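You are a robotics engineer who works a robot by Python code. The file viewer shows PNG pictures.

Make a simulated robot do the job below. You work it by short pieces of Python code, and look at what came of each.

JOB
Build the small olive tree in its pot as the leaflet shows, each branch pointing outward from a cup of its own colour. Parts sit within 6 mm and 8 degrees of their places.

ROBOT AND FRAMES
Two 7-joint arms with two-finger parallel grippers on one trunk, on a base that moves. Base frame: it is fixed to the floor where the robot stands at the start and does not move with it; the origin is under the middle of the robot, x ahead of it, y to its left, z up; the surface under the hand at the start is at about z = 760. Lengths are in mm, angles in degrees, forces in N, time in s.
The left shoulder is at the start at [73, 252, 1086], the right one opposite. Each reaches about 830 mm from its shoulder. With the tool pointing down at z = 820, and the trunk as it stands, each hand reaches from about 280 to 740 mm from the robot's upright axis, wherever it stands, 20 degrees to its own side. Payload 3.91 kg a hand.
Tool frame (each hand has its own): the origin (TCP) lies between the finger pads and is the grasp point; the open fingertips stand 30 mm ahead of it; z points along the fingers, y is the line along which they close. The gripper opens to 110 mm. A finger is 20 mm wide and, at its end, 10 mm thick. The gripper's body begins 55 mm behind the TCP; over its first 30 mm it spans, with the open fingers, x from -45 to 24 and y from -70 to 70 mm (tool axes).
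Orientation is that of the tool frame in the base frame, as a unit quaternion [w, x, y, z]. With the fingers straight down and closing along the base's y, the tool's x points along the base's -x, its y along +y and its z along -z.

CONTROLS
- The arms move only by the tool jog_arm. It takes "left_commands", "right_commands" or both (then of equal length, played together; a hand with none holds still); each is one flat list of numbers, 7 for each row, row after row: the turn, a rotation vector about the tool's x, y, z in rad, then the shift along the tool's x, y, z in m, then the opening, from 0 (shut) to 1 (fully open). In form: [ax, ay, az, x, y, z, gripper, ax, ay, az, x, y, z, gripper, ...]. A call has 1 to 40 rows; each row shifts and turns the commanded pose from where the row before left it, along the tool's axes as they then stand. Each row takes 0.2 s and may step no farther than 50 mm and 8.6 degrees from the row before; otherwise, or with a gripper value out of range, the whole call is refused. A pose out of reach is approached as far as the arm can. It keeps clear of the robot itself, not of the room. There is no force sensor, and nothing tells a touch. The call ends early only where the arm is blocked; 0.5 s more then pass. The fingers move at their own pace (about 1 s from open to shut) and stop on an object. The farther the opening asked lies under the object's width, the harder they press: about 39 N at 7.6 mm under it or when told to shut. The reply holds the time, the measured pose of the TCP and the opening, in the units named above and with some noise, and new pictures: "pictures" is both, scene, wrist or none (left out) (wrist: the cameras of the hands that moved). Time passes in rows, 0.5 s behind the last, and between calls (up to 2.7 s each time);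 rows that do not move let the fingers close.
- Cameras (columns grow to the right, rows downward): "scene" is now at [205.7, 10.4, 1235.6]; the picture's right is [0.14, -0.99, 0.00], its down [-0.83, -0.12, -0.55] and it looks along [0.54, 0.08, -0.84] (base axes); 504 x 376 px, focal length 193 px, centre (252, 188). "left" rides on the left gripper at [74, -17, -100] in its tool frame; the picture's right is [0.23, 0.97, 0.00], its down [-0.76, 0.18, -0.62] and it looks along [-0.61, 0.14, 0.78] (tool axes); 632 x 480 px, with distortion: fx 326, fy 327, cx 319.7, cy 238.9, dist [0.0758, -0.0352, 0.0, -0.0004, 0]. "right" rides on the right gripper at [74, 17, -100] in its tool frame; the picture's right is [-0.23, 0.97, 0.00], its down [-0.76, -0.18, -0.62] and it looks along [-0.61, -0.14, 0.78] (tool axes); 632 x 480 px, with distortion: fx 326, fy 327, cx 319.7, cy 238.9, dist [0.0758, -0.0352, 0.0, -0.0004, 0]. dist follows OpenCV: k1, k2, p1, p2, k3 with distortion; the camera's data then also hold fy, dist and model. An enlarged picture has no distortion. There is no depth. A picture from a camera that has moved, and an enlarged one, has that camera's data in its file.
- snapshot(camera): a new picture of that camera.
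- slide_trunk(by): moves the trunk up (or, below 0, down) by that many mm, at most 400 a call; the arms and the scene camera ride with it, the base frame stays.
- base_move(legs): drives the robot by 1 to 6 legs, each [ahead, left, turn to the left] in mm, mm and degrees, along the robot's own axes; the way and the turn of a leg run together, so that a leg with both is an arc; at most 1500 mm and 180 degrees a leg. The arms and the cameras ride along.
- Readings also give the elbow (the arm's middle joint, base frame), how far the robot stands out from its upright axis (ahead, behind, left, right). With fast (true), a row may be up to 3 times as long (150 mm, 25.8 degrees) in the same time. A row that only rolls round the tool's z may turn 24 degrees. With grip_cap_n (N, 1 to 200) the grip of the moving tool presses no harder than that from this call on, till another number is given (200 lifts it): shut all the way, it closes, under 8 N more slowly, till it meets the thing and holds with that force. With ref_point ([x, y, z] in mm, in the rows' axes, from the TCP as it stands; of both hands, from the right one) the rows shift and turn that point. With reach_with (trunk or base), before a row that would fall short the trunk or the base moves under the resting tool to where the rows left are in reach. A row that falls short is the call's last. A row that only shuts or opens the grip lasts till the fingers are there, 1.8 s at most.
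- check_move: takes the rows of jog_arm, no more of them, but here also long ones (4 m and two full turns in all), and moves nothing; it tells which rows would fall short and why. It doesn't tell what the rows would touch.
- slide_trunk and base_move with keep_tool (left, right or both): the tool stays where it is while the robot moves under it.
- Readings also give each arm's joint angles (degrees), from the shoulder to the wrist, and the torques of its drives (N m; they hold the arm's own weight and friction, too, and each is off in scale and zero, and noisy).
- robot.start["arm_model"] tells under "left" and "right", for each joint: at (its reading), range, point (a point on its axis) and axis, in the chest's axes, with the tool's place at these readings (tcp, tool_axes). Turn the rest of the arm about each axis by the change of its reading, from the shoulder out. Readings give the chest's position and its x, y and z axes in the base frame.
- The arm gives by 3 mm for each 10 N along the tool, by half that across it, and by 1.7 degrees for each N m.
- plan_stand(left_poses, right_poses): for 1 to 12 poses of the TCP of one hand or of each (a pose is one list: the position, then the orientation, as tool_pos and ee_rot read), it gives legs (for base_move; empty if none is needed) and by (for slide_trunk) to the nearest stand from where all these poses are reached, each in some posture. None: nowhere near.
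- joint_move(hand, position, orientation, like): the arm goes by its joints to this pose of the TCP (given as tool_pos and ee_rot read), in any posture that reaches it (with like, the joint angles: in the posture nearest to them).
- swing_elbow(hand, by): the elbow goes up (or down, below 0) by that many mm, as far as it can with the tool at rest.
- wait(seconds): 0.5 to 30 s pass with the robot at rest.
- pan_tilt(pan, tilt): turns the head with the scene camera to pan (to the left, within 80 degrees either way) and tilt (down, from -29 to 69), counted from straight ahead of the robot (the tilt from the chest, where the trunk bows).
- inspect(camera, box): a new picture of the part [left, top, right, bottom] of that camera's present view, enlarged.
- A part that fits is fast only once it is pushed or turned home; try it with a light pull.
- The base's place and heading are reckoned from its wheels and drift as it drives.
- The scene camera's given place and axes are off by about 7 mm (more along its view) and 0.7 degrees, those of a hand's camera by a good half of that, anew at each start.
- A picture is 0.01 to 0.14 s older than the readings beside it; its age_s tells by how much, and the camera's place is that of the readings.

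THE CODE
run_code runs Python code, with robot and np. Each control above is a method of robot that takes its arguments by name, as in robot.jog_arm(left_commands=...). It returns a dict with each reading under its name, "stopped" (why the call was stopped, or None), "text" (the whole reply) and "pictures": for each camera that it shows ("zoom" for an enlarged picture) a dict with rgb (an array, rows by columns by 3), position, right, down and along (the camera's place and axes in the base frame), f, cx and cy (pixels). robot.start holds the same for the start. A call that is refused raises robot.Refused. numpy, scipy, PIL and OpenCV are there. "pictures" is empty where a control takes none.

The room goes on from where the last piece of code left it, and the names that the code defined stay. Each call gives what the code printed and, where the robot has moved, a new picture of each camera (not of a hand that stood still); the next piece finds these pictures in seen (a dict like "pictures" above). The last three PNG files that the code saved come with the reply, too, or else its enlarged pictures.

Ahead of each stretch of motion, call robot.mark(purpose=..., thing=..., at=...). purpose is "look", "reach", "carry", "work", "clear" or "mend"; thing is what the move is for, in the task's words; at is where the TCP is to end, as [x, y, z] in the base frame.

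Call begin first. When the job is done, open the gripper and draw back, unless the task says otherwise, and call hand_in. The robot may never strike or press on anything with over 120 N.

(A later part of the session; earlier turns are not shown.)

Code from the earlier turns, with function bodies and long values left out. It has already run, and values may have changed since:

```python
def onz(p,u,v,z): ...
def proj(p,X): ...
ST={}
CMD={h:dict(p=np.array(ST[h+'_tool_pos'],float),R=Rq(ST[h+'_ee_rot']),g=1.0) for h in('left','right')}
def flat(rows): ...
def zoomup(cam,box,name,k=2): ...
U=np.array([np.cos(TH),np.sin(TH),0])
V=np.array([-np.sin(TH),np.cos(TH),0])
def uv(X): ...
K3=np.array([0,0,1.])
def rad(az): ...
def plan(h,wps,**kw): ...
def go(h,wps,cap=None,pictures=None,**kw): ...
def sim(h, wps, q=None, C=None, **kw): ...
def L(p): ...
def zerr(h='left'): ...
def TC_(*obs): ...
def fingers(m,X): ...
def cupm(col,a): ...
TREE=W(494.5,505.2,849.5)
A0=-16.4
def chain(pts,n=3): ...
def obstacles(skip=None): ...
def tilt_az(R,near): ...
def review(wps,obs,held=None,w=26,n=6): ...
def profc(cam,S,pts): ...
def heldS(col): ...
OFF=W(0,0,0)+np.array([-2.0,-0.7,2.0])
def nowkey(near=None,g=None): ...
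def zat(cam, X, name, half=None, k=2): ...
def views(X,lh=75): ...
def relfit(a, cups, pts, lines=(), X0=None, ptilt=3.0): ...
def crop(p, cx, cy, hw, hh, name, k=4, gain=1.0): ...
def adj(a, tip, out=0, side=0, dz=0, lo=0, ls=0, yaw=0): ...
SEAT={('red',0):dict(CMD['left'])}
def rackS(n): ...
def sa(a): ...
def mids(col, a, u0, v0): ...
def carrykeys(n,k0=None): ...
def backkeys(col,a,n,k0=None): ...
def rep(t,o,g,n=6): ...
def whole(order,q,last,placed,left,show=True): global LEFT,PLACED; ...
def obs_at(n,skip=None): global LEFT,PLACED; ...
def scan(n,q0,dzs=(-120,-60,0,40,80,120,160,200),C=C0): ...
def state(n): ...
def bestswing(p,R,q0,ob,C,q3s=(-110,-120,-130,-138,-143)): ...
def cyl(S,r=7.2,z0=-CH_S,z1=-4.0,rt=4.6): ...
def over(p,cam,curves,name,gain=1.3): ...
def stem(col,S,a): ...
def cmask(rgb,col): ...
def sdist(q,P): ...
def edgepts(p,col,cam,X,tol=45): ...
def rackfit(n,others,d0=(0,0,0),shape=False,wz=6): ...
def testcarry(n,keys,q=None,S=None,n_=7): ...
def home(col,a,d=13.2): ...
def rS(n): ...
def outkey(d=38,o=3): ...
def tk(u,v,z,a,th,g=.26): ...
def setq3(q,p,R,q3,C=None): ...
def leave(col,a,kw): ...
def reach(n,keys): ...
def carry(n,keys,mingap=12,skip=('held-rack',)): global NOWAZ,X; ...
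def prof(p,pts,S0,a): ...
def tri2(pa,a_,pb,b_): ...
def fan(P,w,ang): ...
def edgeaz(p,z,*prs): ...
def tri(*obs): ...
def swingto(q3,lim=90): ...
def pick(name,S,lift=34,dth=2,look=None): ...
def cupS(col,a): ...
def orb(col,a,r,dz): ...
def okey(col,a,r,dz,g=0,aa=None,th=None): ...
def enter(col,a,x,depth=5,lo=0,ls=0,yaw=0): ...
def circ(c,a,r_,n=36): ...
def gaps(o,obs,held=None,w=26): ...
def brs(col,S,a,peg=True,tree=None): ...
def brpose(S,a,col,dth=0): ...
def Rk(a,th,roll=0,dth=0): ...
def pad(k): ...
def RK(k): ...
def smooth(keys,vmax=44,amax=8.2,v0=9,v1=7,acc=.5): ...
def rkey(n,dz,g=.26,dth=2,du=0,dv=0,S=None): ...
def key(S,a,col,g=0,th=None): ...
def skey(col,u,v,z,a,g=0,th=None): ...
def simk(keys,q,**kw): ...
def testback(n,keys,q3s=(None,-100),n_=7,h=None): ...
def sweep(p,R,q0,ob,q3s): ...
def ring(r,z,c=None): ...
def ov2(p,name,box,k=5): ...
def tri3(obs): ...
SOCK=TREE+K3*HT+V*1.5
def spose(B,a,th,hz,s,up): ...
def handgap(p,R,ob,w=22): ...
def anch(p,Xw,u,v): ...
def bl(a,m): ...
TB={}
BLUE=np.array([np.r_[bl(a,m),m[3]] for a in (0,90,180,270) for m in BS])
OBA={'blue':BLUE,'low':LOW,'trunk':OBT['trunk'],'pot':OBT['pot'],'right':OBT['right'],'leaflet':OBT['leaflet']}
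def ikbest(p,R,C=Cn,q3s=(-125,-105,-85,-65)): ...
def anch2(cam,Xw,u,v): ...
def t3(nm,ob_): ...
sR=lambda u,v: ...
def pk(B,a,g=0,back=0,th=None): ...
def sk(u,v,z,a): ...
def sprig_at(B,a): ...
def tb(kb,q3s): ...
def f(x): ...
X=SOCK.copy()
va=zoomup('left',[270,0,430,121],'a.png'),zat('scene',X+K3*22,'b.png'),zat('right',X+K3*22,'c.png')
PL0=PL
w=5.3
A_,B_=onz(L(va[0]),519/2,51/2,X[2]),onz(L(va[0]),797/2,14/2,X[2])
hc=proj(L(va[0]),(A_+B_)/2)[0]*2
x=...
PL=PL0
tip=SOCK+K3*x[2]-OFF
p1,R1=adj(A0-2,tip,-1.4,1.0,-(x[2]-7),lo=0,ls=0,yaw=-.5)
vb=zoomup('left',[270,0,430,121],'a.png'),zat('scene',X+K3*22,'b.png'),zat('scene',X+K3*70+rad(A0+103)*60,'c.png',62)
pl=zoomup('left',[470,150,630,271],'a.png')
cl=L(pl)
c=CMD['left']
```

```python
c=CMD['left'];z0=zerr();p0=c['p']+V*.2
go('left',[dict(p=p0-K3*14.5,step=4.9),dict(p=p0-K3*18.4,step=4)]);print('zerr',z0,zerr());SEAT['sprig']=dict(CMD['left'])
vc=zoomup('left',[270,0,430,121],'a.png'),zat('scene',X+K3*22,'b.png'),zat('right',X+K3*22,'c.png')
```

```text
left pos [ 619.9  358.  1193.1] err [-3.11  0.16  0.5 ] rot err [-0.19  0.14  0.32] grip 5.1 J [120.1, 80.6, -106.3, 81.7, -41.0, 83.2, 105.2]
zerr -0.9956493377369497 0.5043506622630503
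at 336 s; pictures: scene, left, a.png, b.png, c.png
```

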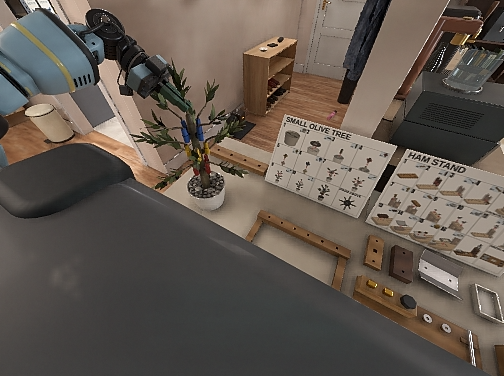

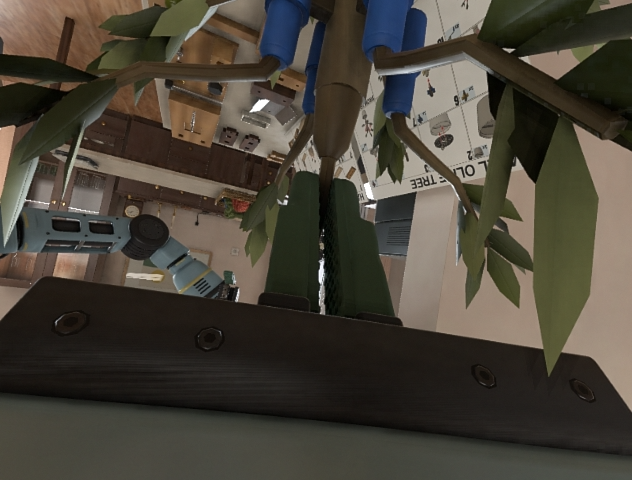

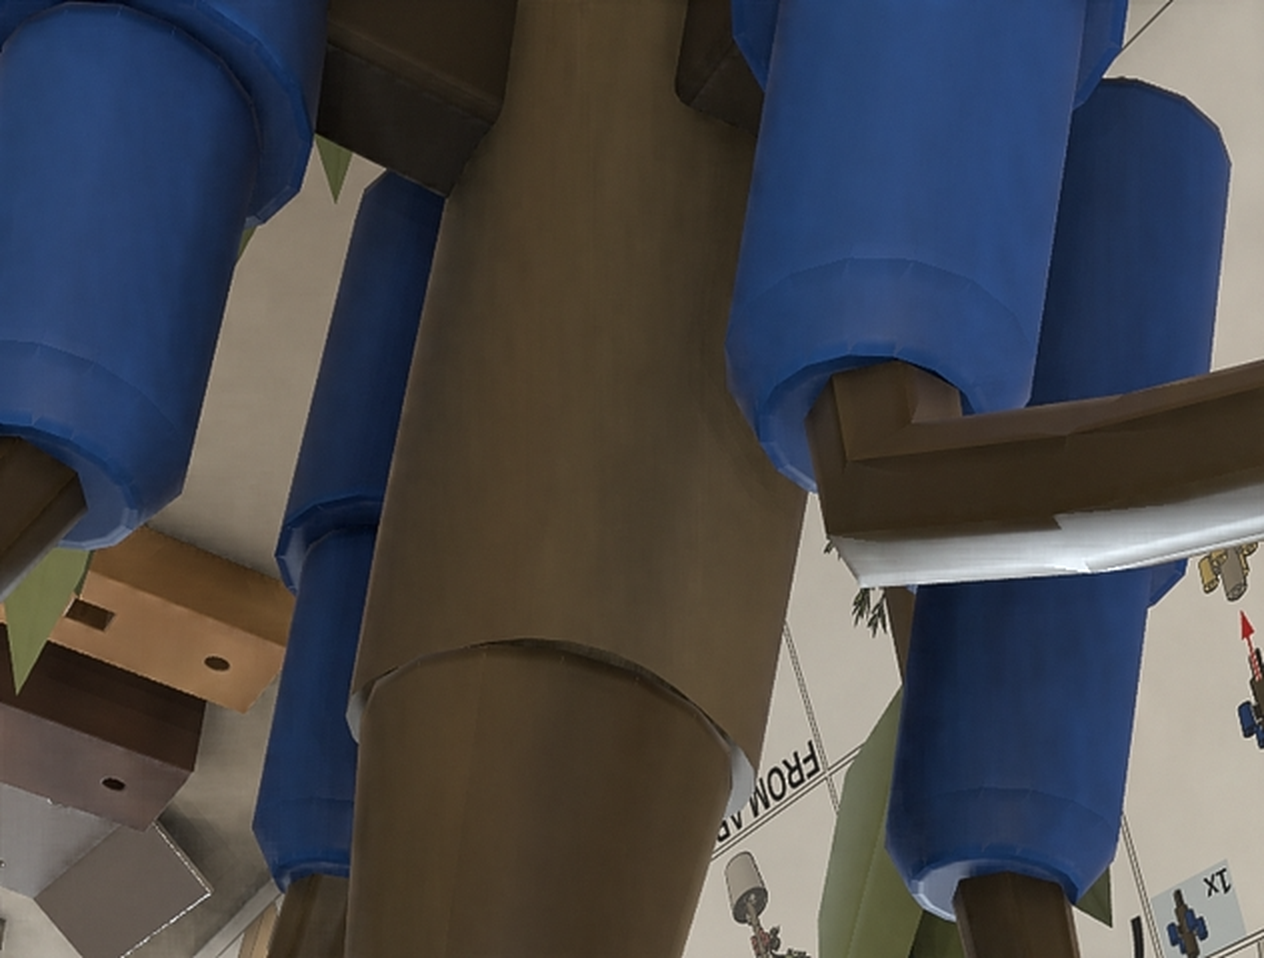

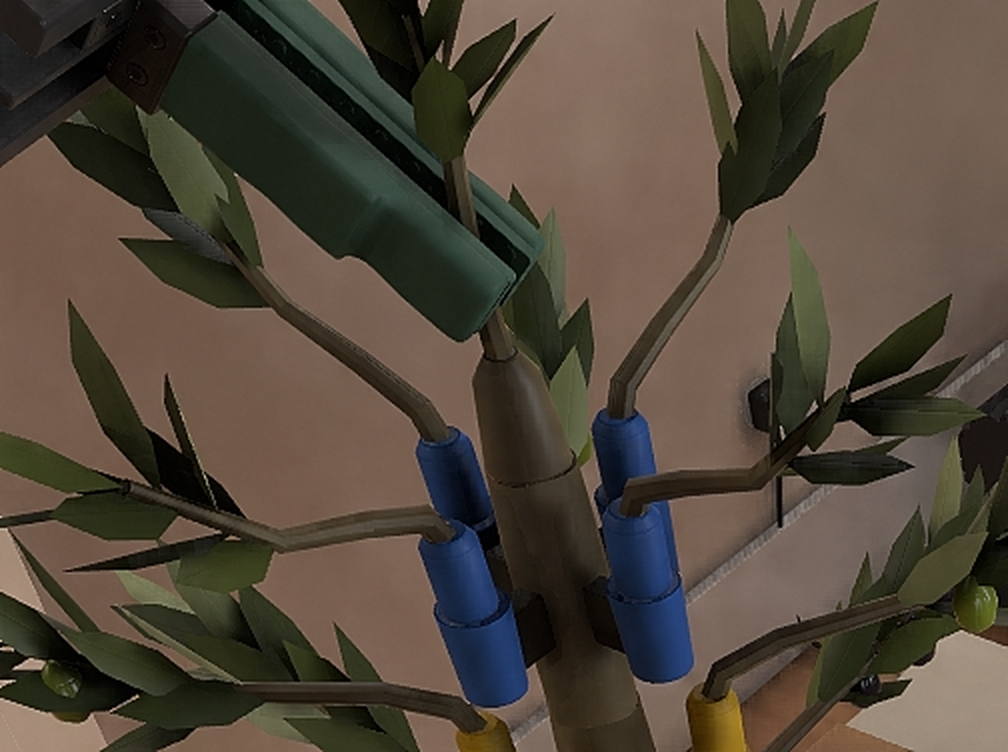

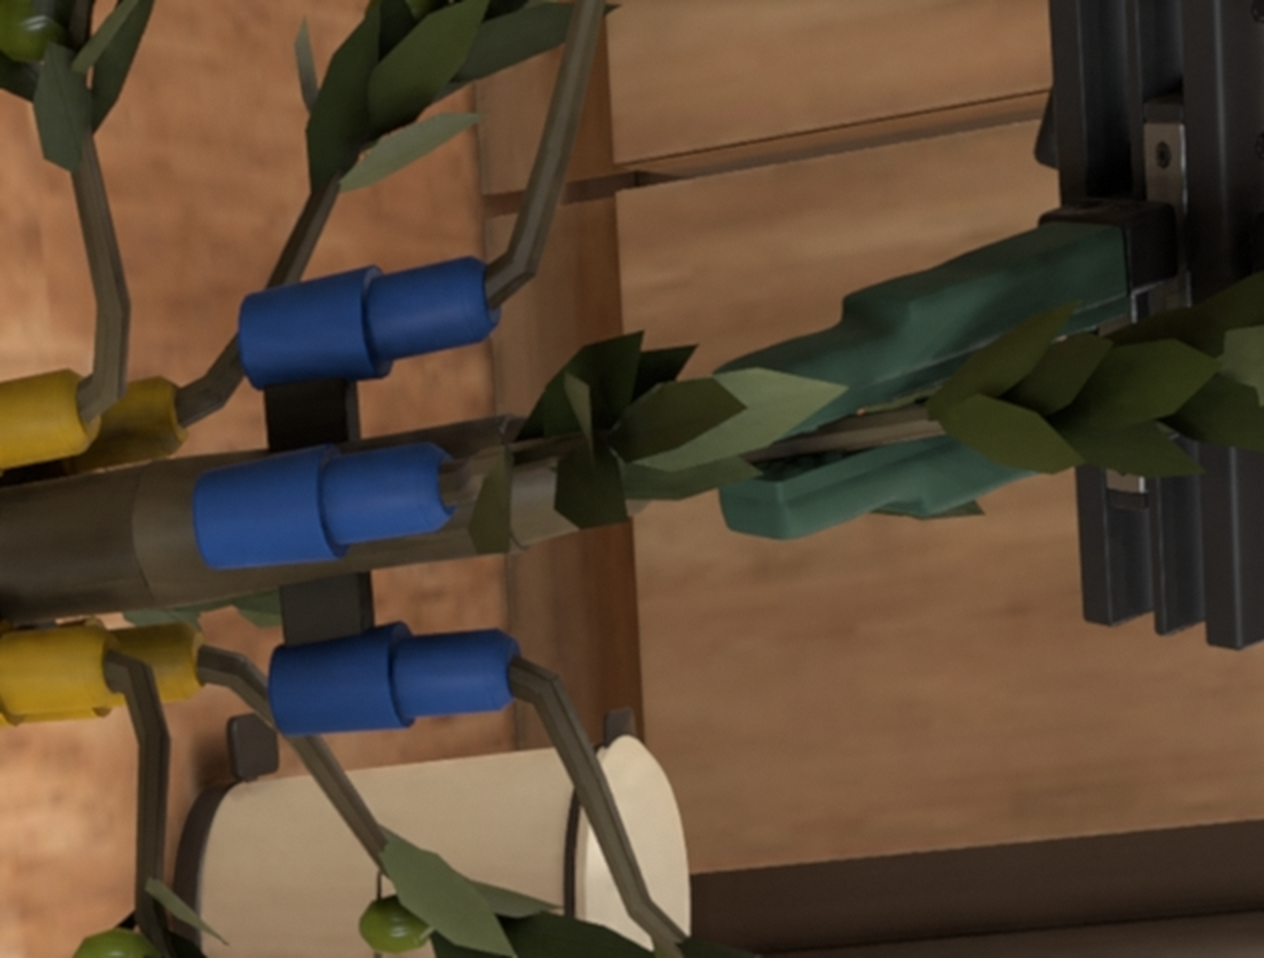

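```python
c=CMD['left'];zt=c['R'].apply([0,0,1]);k0=(c['p'],A0+103,48,.22,0,0);print(np.degrees((RK(k0)*c['R'].inv()).magnitude()))
ko=[k0,(c['p']-zt*45+K3*3,A0+103,48,.22,0,0),(c['p']-zt*110+K3*10,A0+104,48,.26,0,0),(c['p']-zt*190+K3*10-U*40,A0+108,48,.4,0,0)]
wp=[dict(g=.22)]+smooth(ko,v0=8);o=sim('left',wp)
g=gaps(o,dict(OBA,sprig=sprig_at(SOCK-OFF,88.5)[7:]),None,26);rep('out',o,g,7);print(list(gaps(o[-1:],dict(OBA,sprig=sprig_at(SOCK-OFF,88.5)),None,44).items())[:3],uv(o[-1][3][5]))
t=robot.check_move(left_commands=flat(plan('left',wp)[0]))['text'];print(t)
if 'every row' in t and min(v[0] for v in g.values())>=4:
    robot.mark(purpose='clear',thing='top sprig',at=list(map(float,ko[-1][0])))
    go('left',wp)
    f1=zat('scene',TREE+K3*200,'a.png',125);f2=zat('right',TREE+K3*175,'b.png',185);f3=zat('scene',TREE+K3*215,'c.png',52)
```

```text
3.5701637753809225e-14
out 10 end [ 138   78 -101   51  -49  115  105] elb [ 149  632 1320] mg 0.0 ik 7.2 fing-sprig:7@0 body-blue:8@0 body-sprig:12@0 cam-blue:20@0 fing-blue:21@1 fing-trunk:29@0 wrist-blue:60@0
[('fing-blue', (105, 0)), ('fing-sprig', (122, 0)), ('fing-low', (170, 0))] [ 372.93  795.52 1456.88]
every row is in reach
left pos [ 589.9  508.9 1327.1] err [-3.23 -1.59 -2.63] rot err [0.09 0.28 0.23] grip 44.2 J [143.0, 78.0, -106.9, 52.4, -47.1, 115.3, 104.9]
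at 339 s; pictures: scene, left, a.png, b.png, c.png
```

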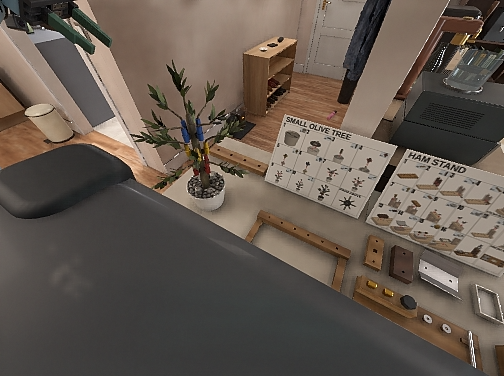

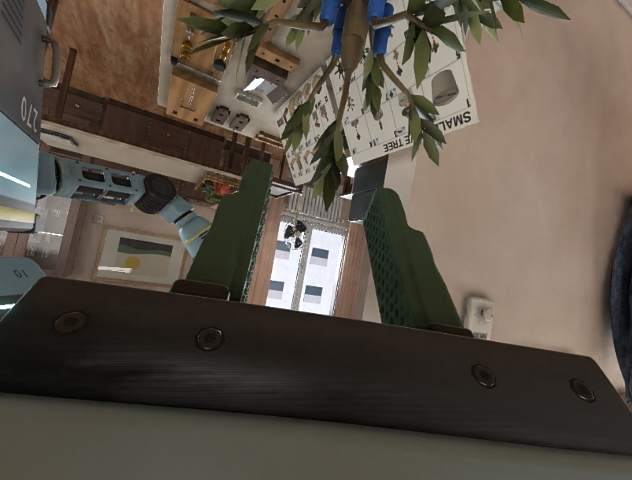

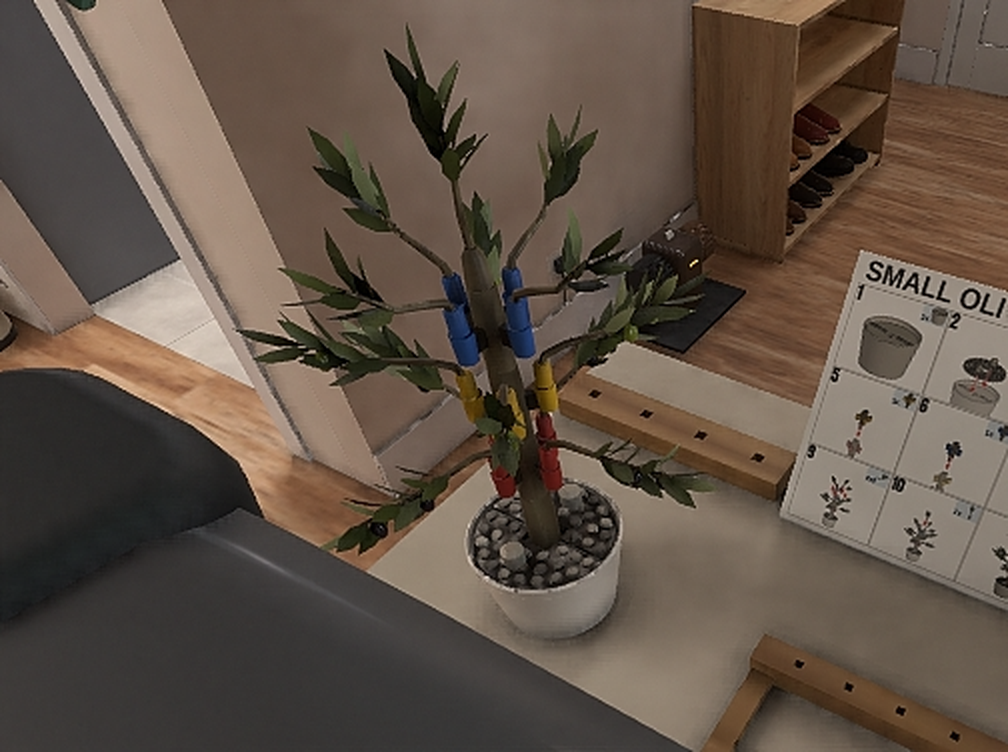

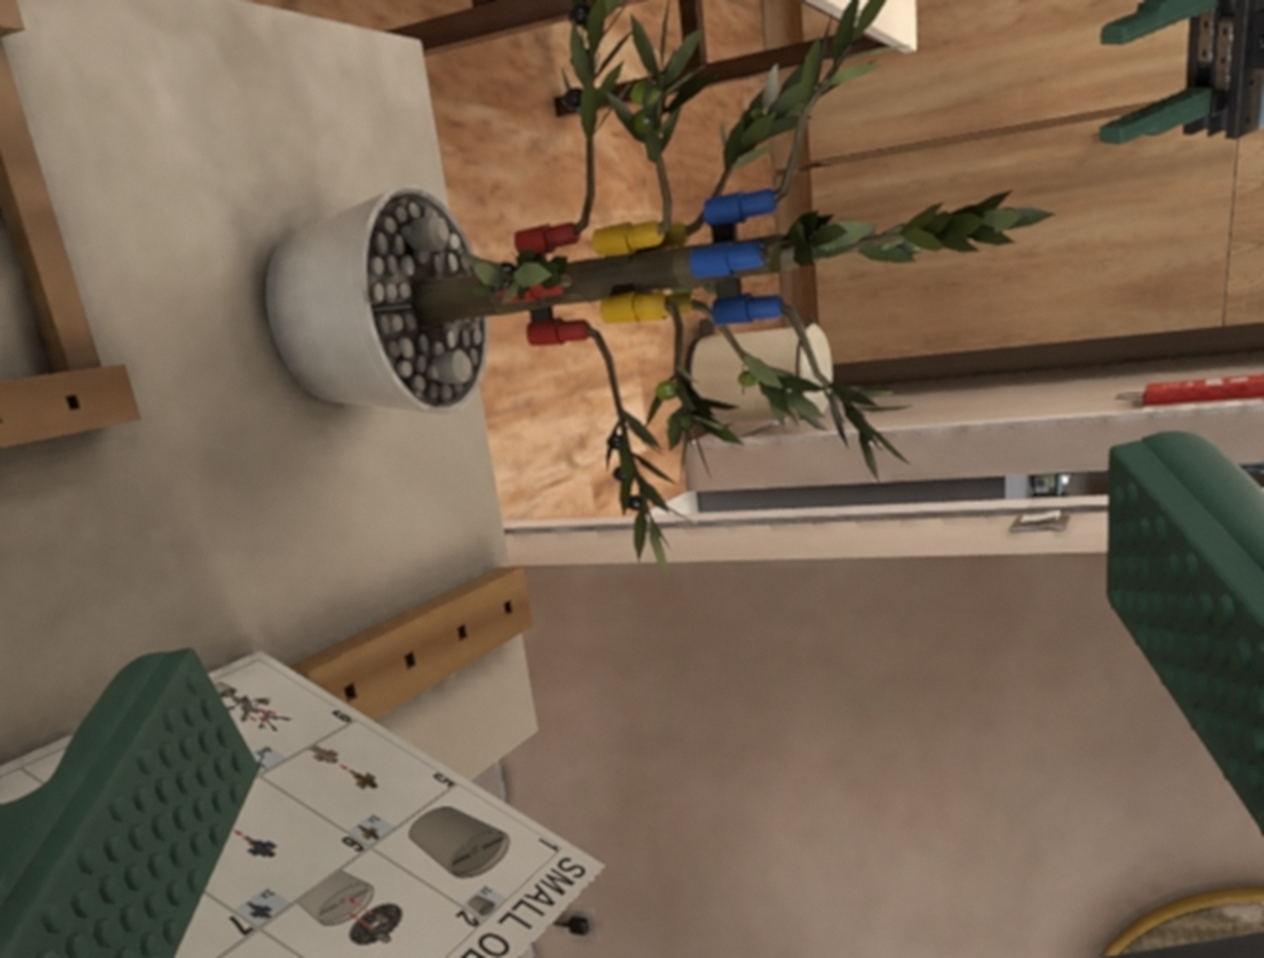

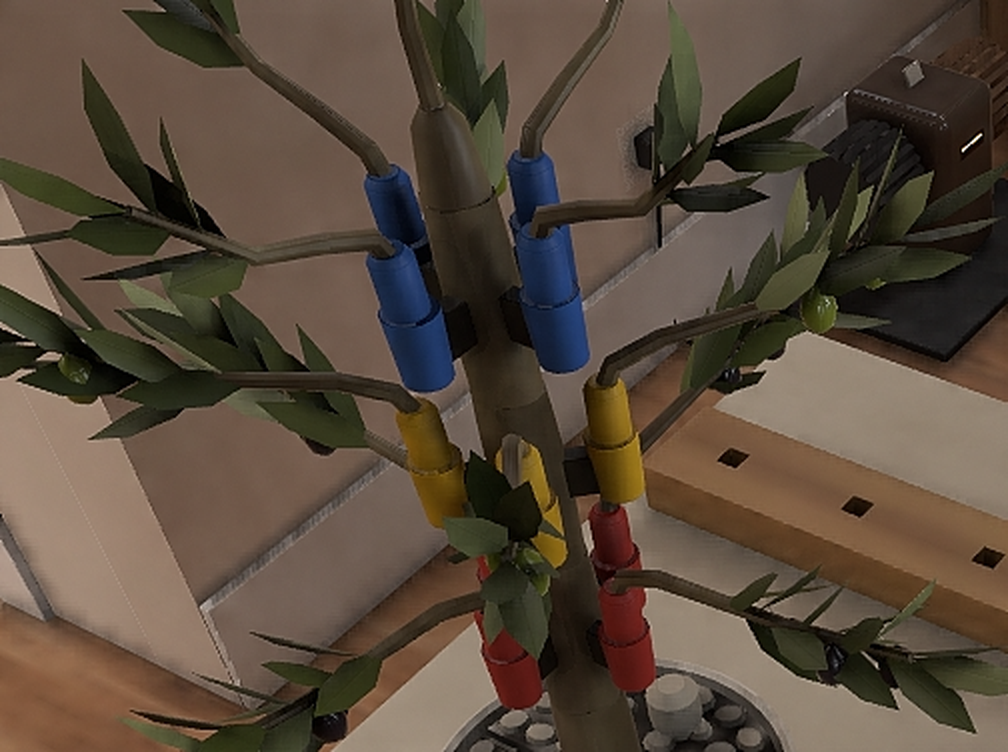

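```python
zat('scene',TREE+K3*25,'a.png',42);zat('right',TREE+K3*125,'b.png',80);zoomup('scene',[258,108,402,222],'c.png',2)
for cam_ in (f1,f2):
    print(np.round(proj(L(cam_),np.array([TREE,SOCK,SOCK+K3*30]))*2))
```

```text
[[548. 540.]
 [480. 284.]
 [469. 245.]]
[[416. 306.]
 [782. 254.]
 [828. 247.]]
at 339 s; pictures: a.png, b.png, c.png
```

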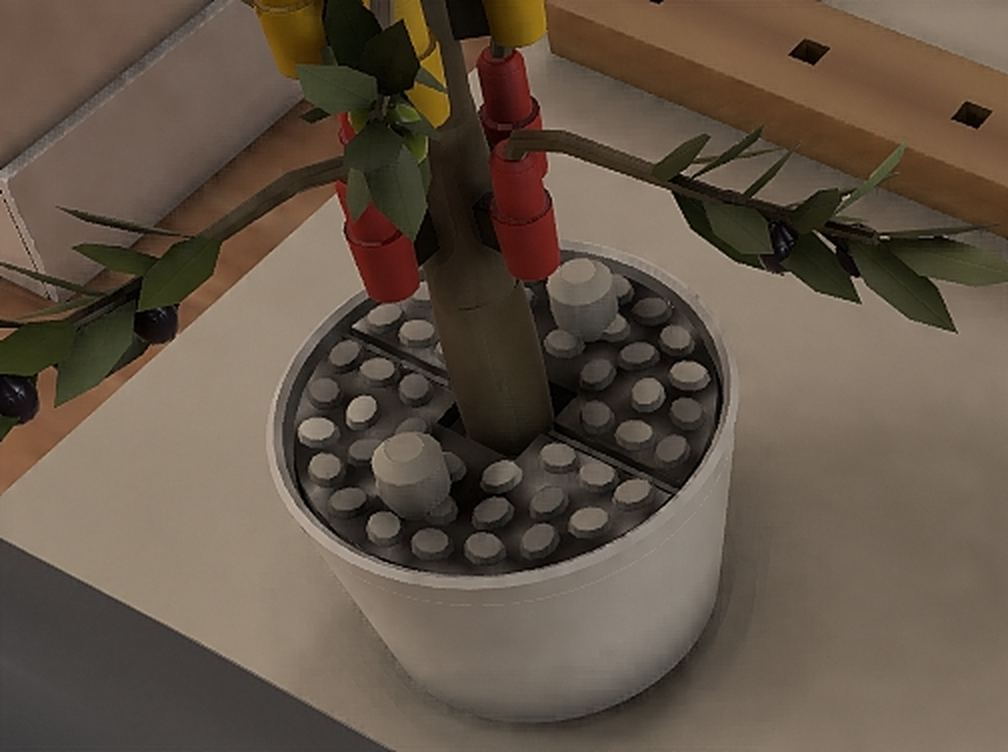

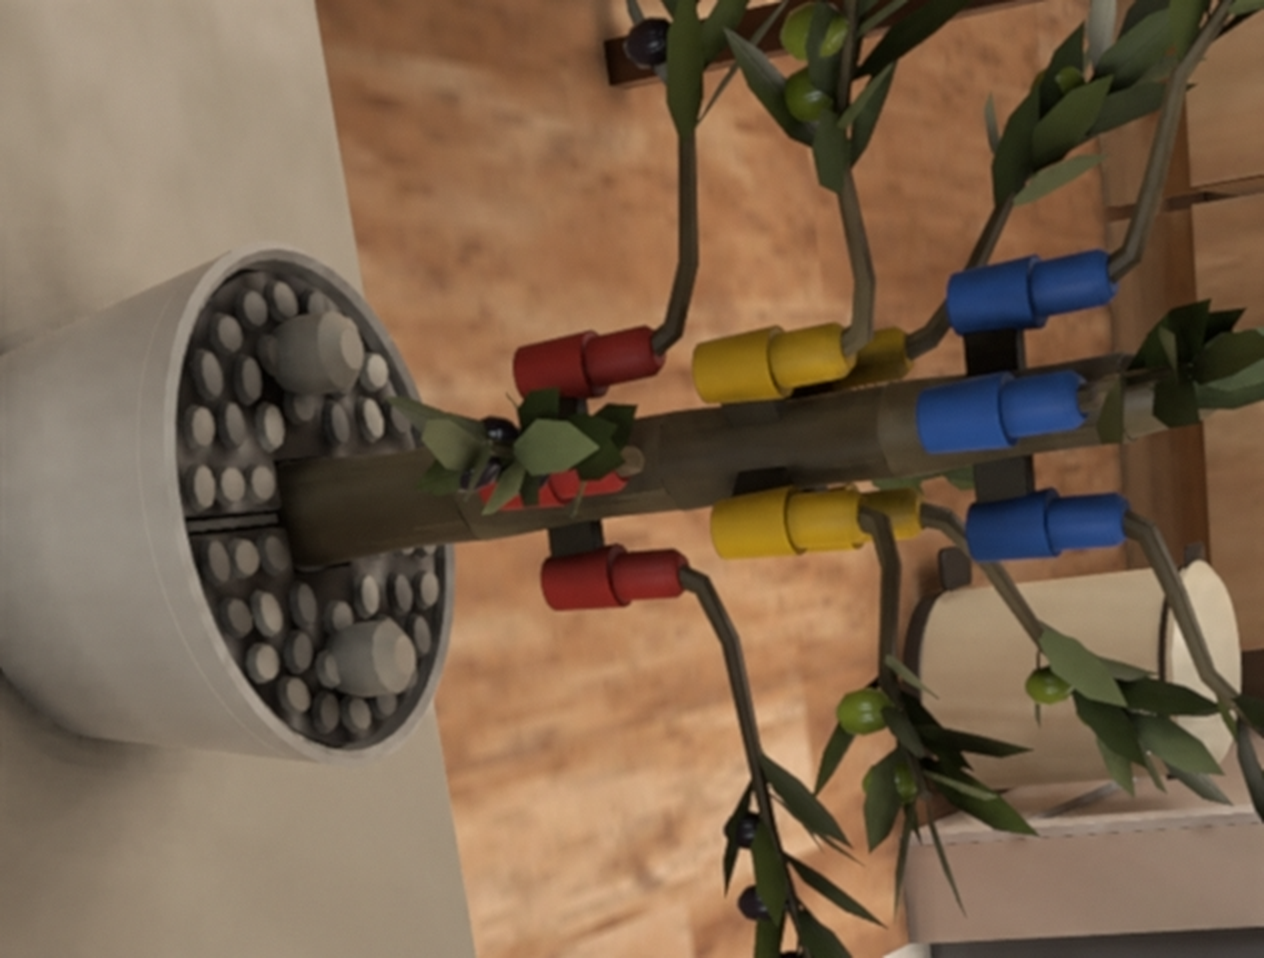

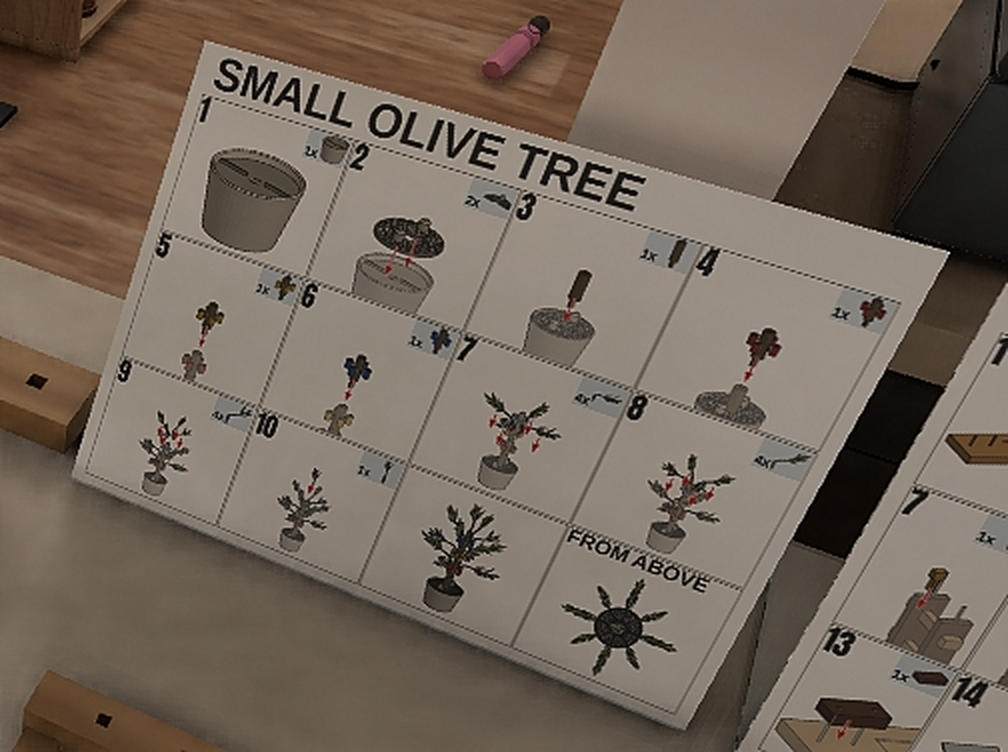

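Request:
hand_in()

```text
Handed in.
```

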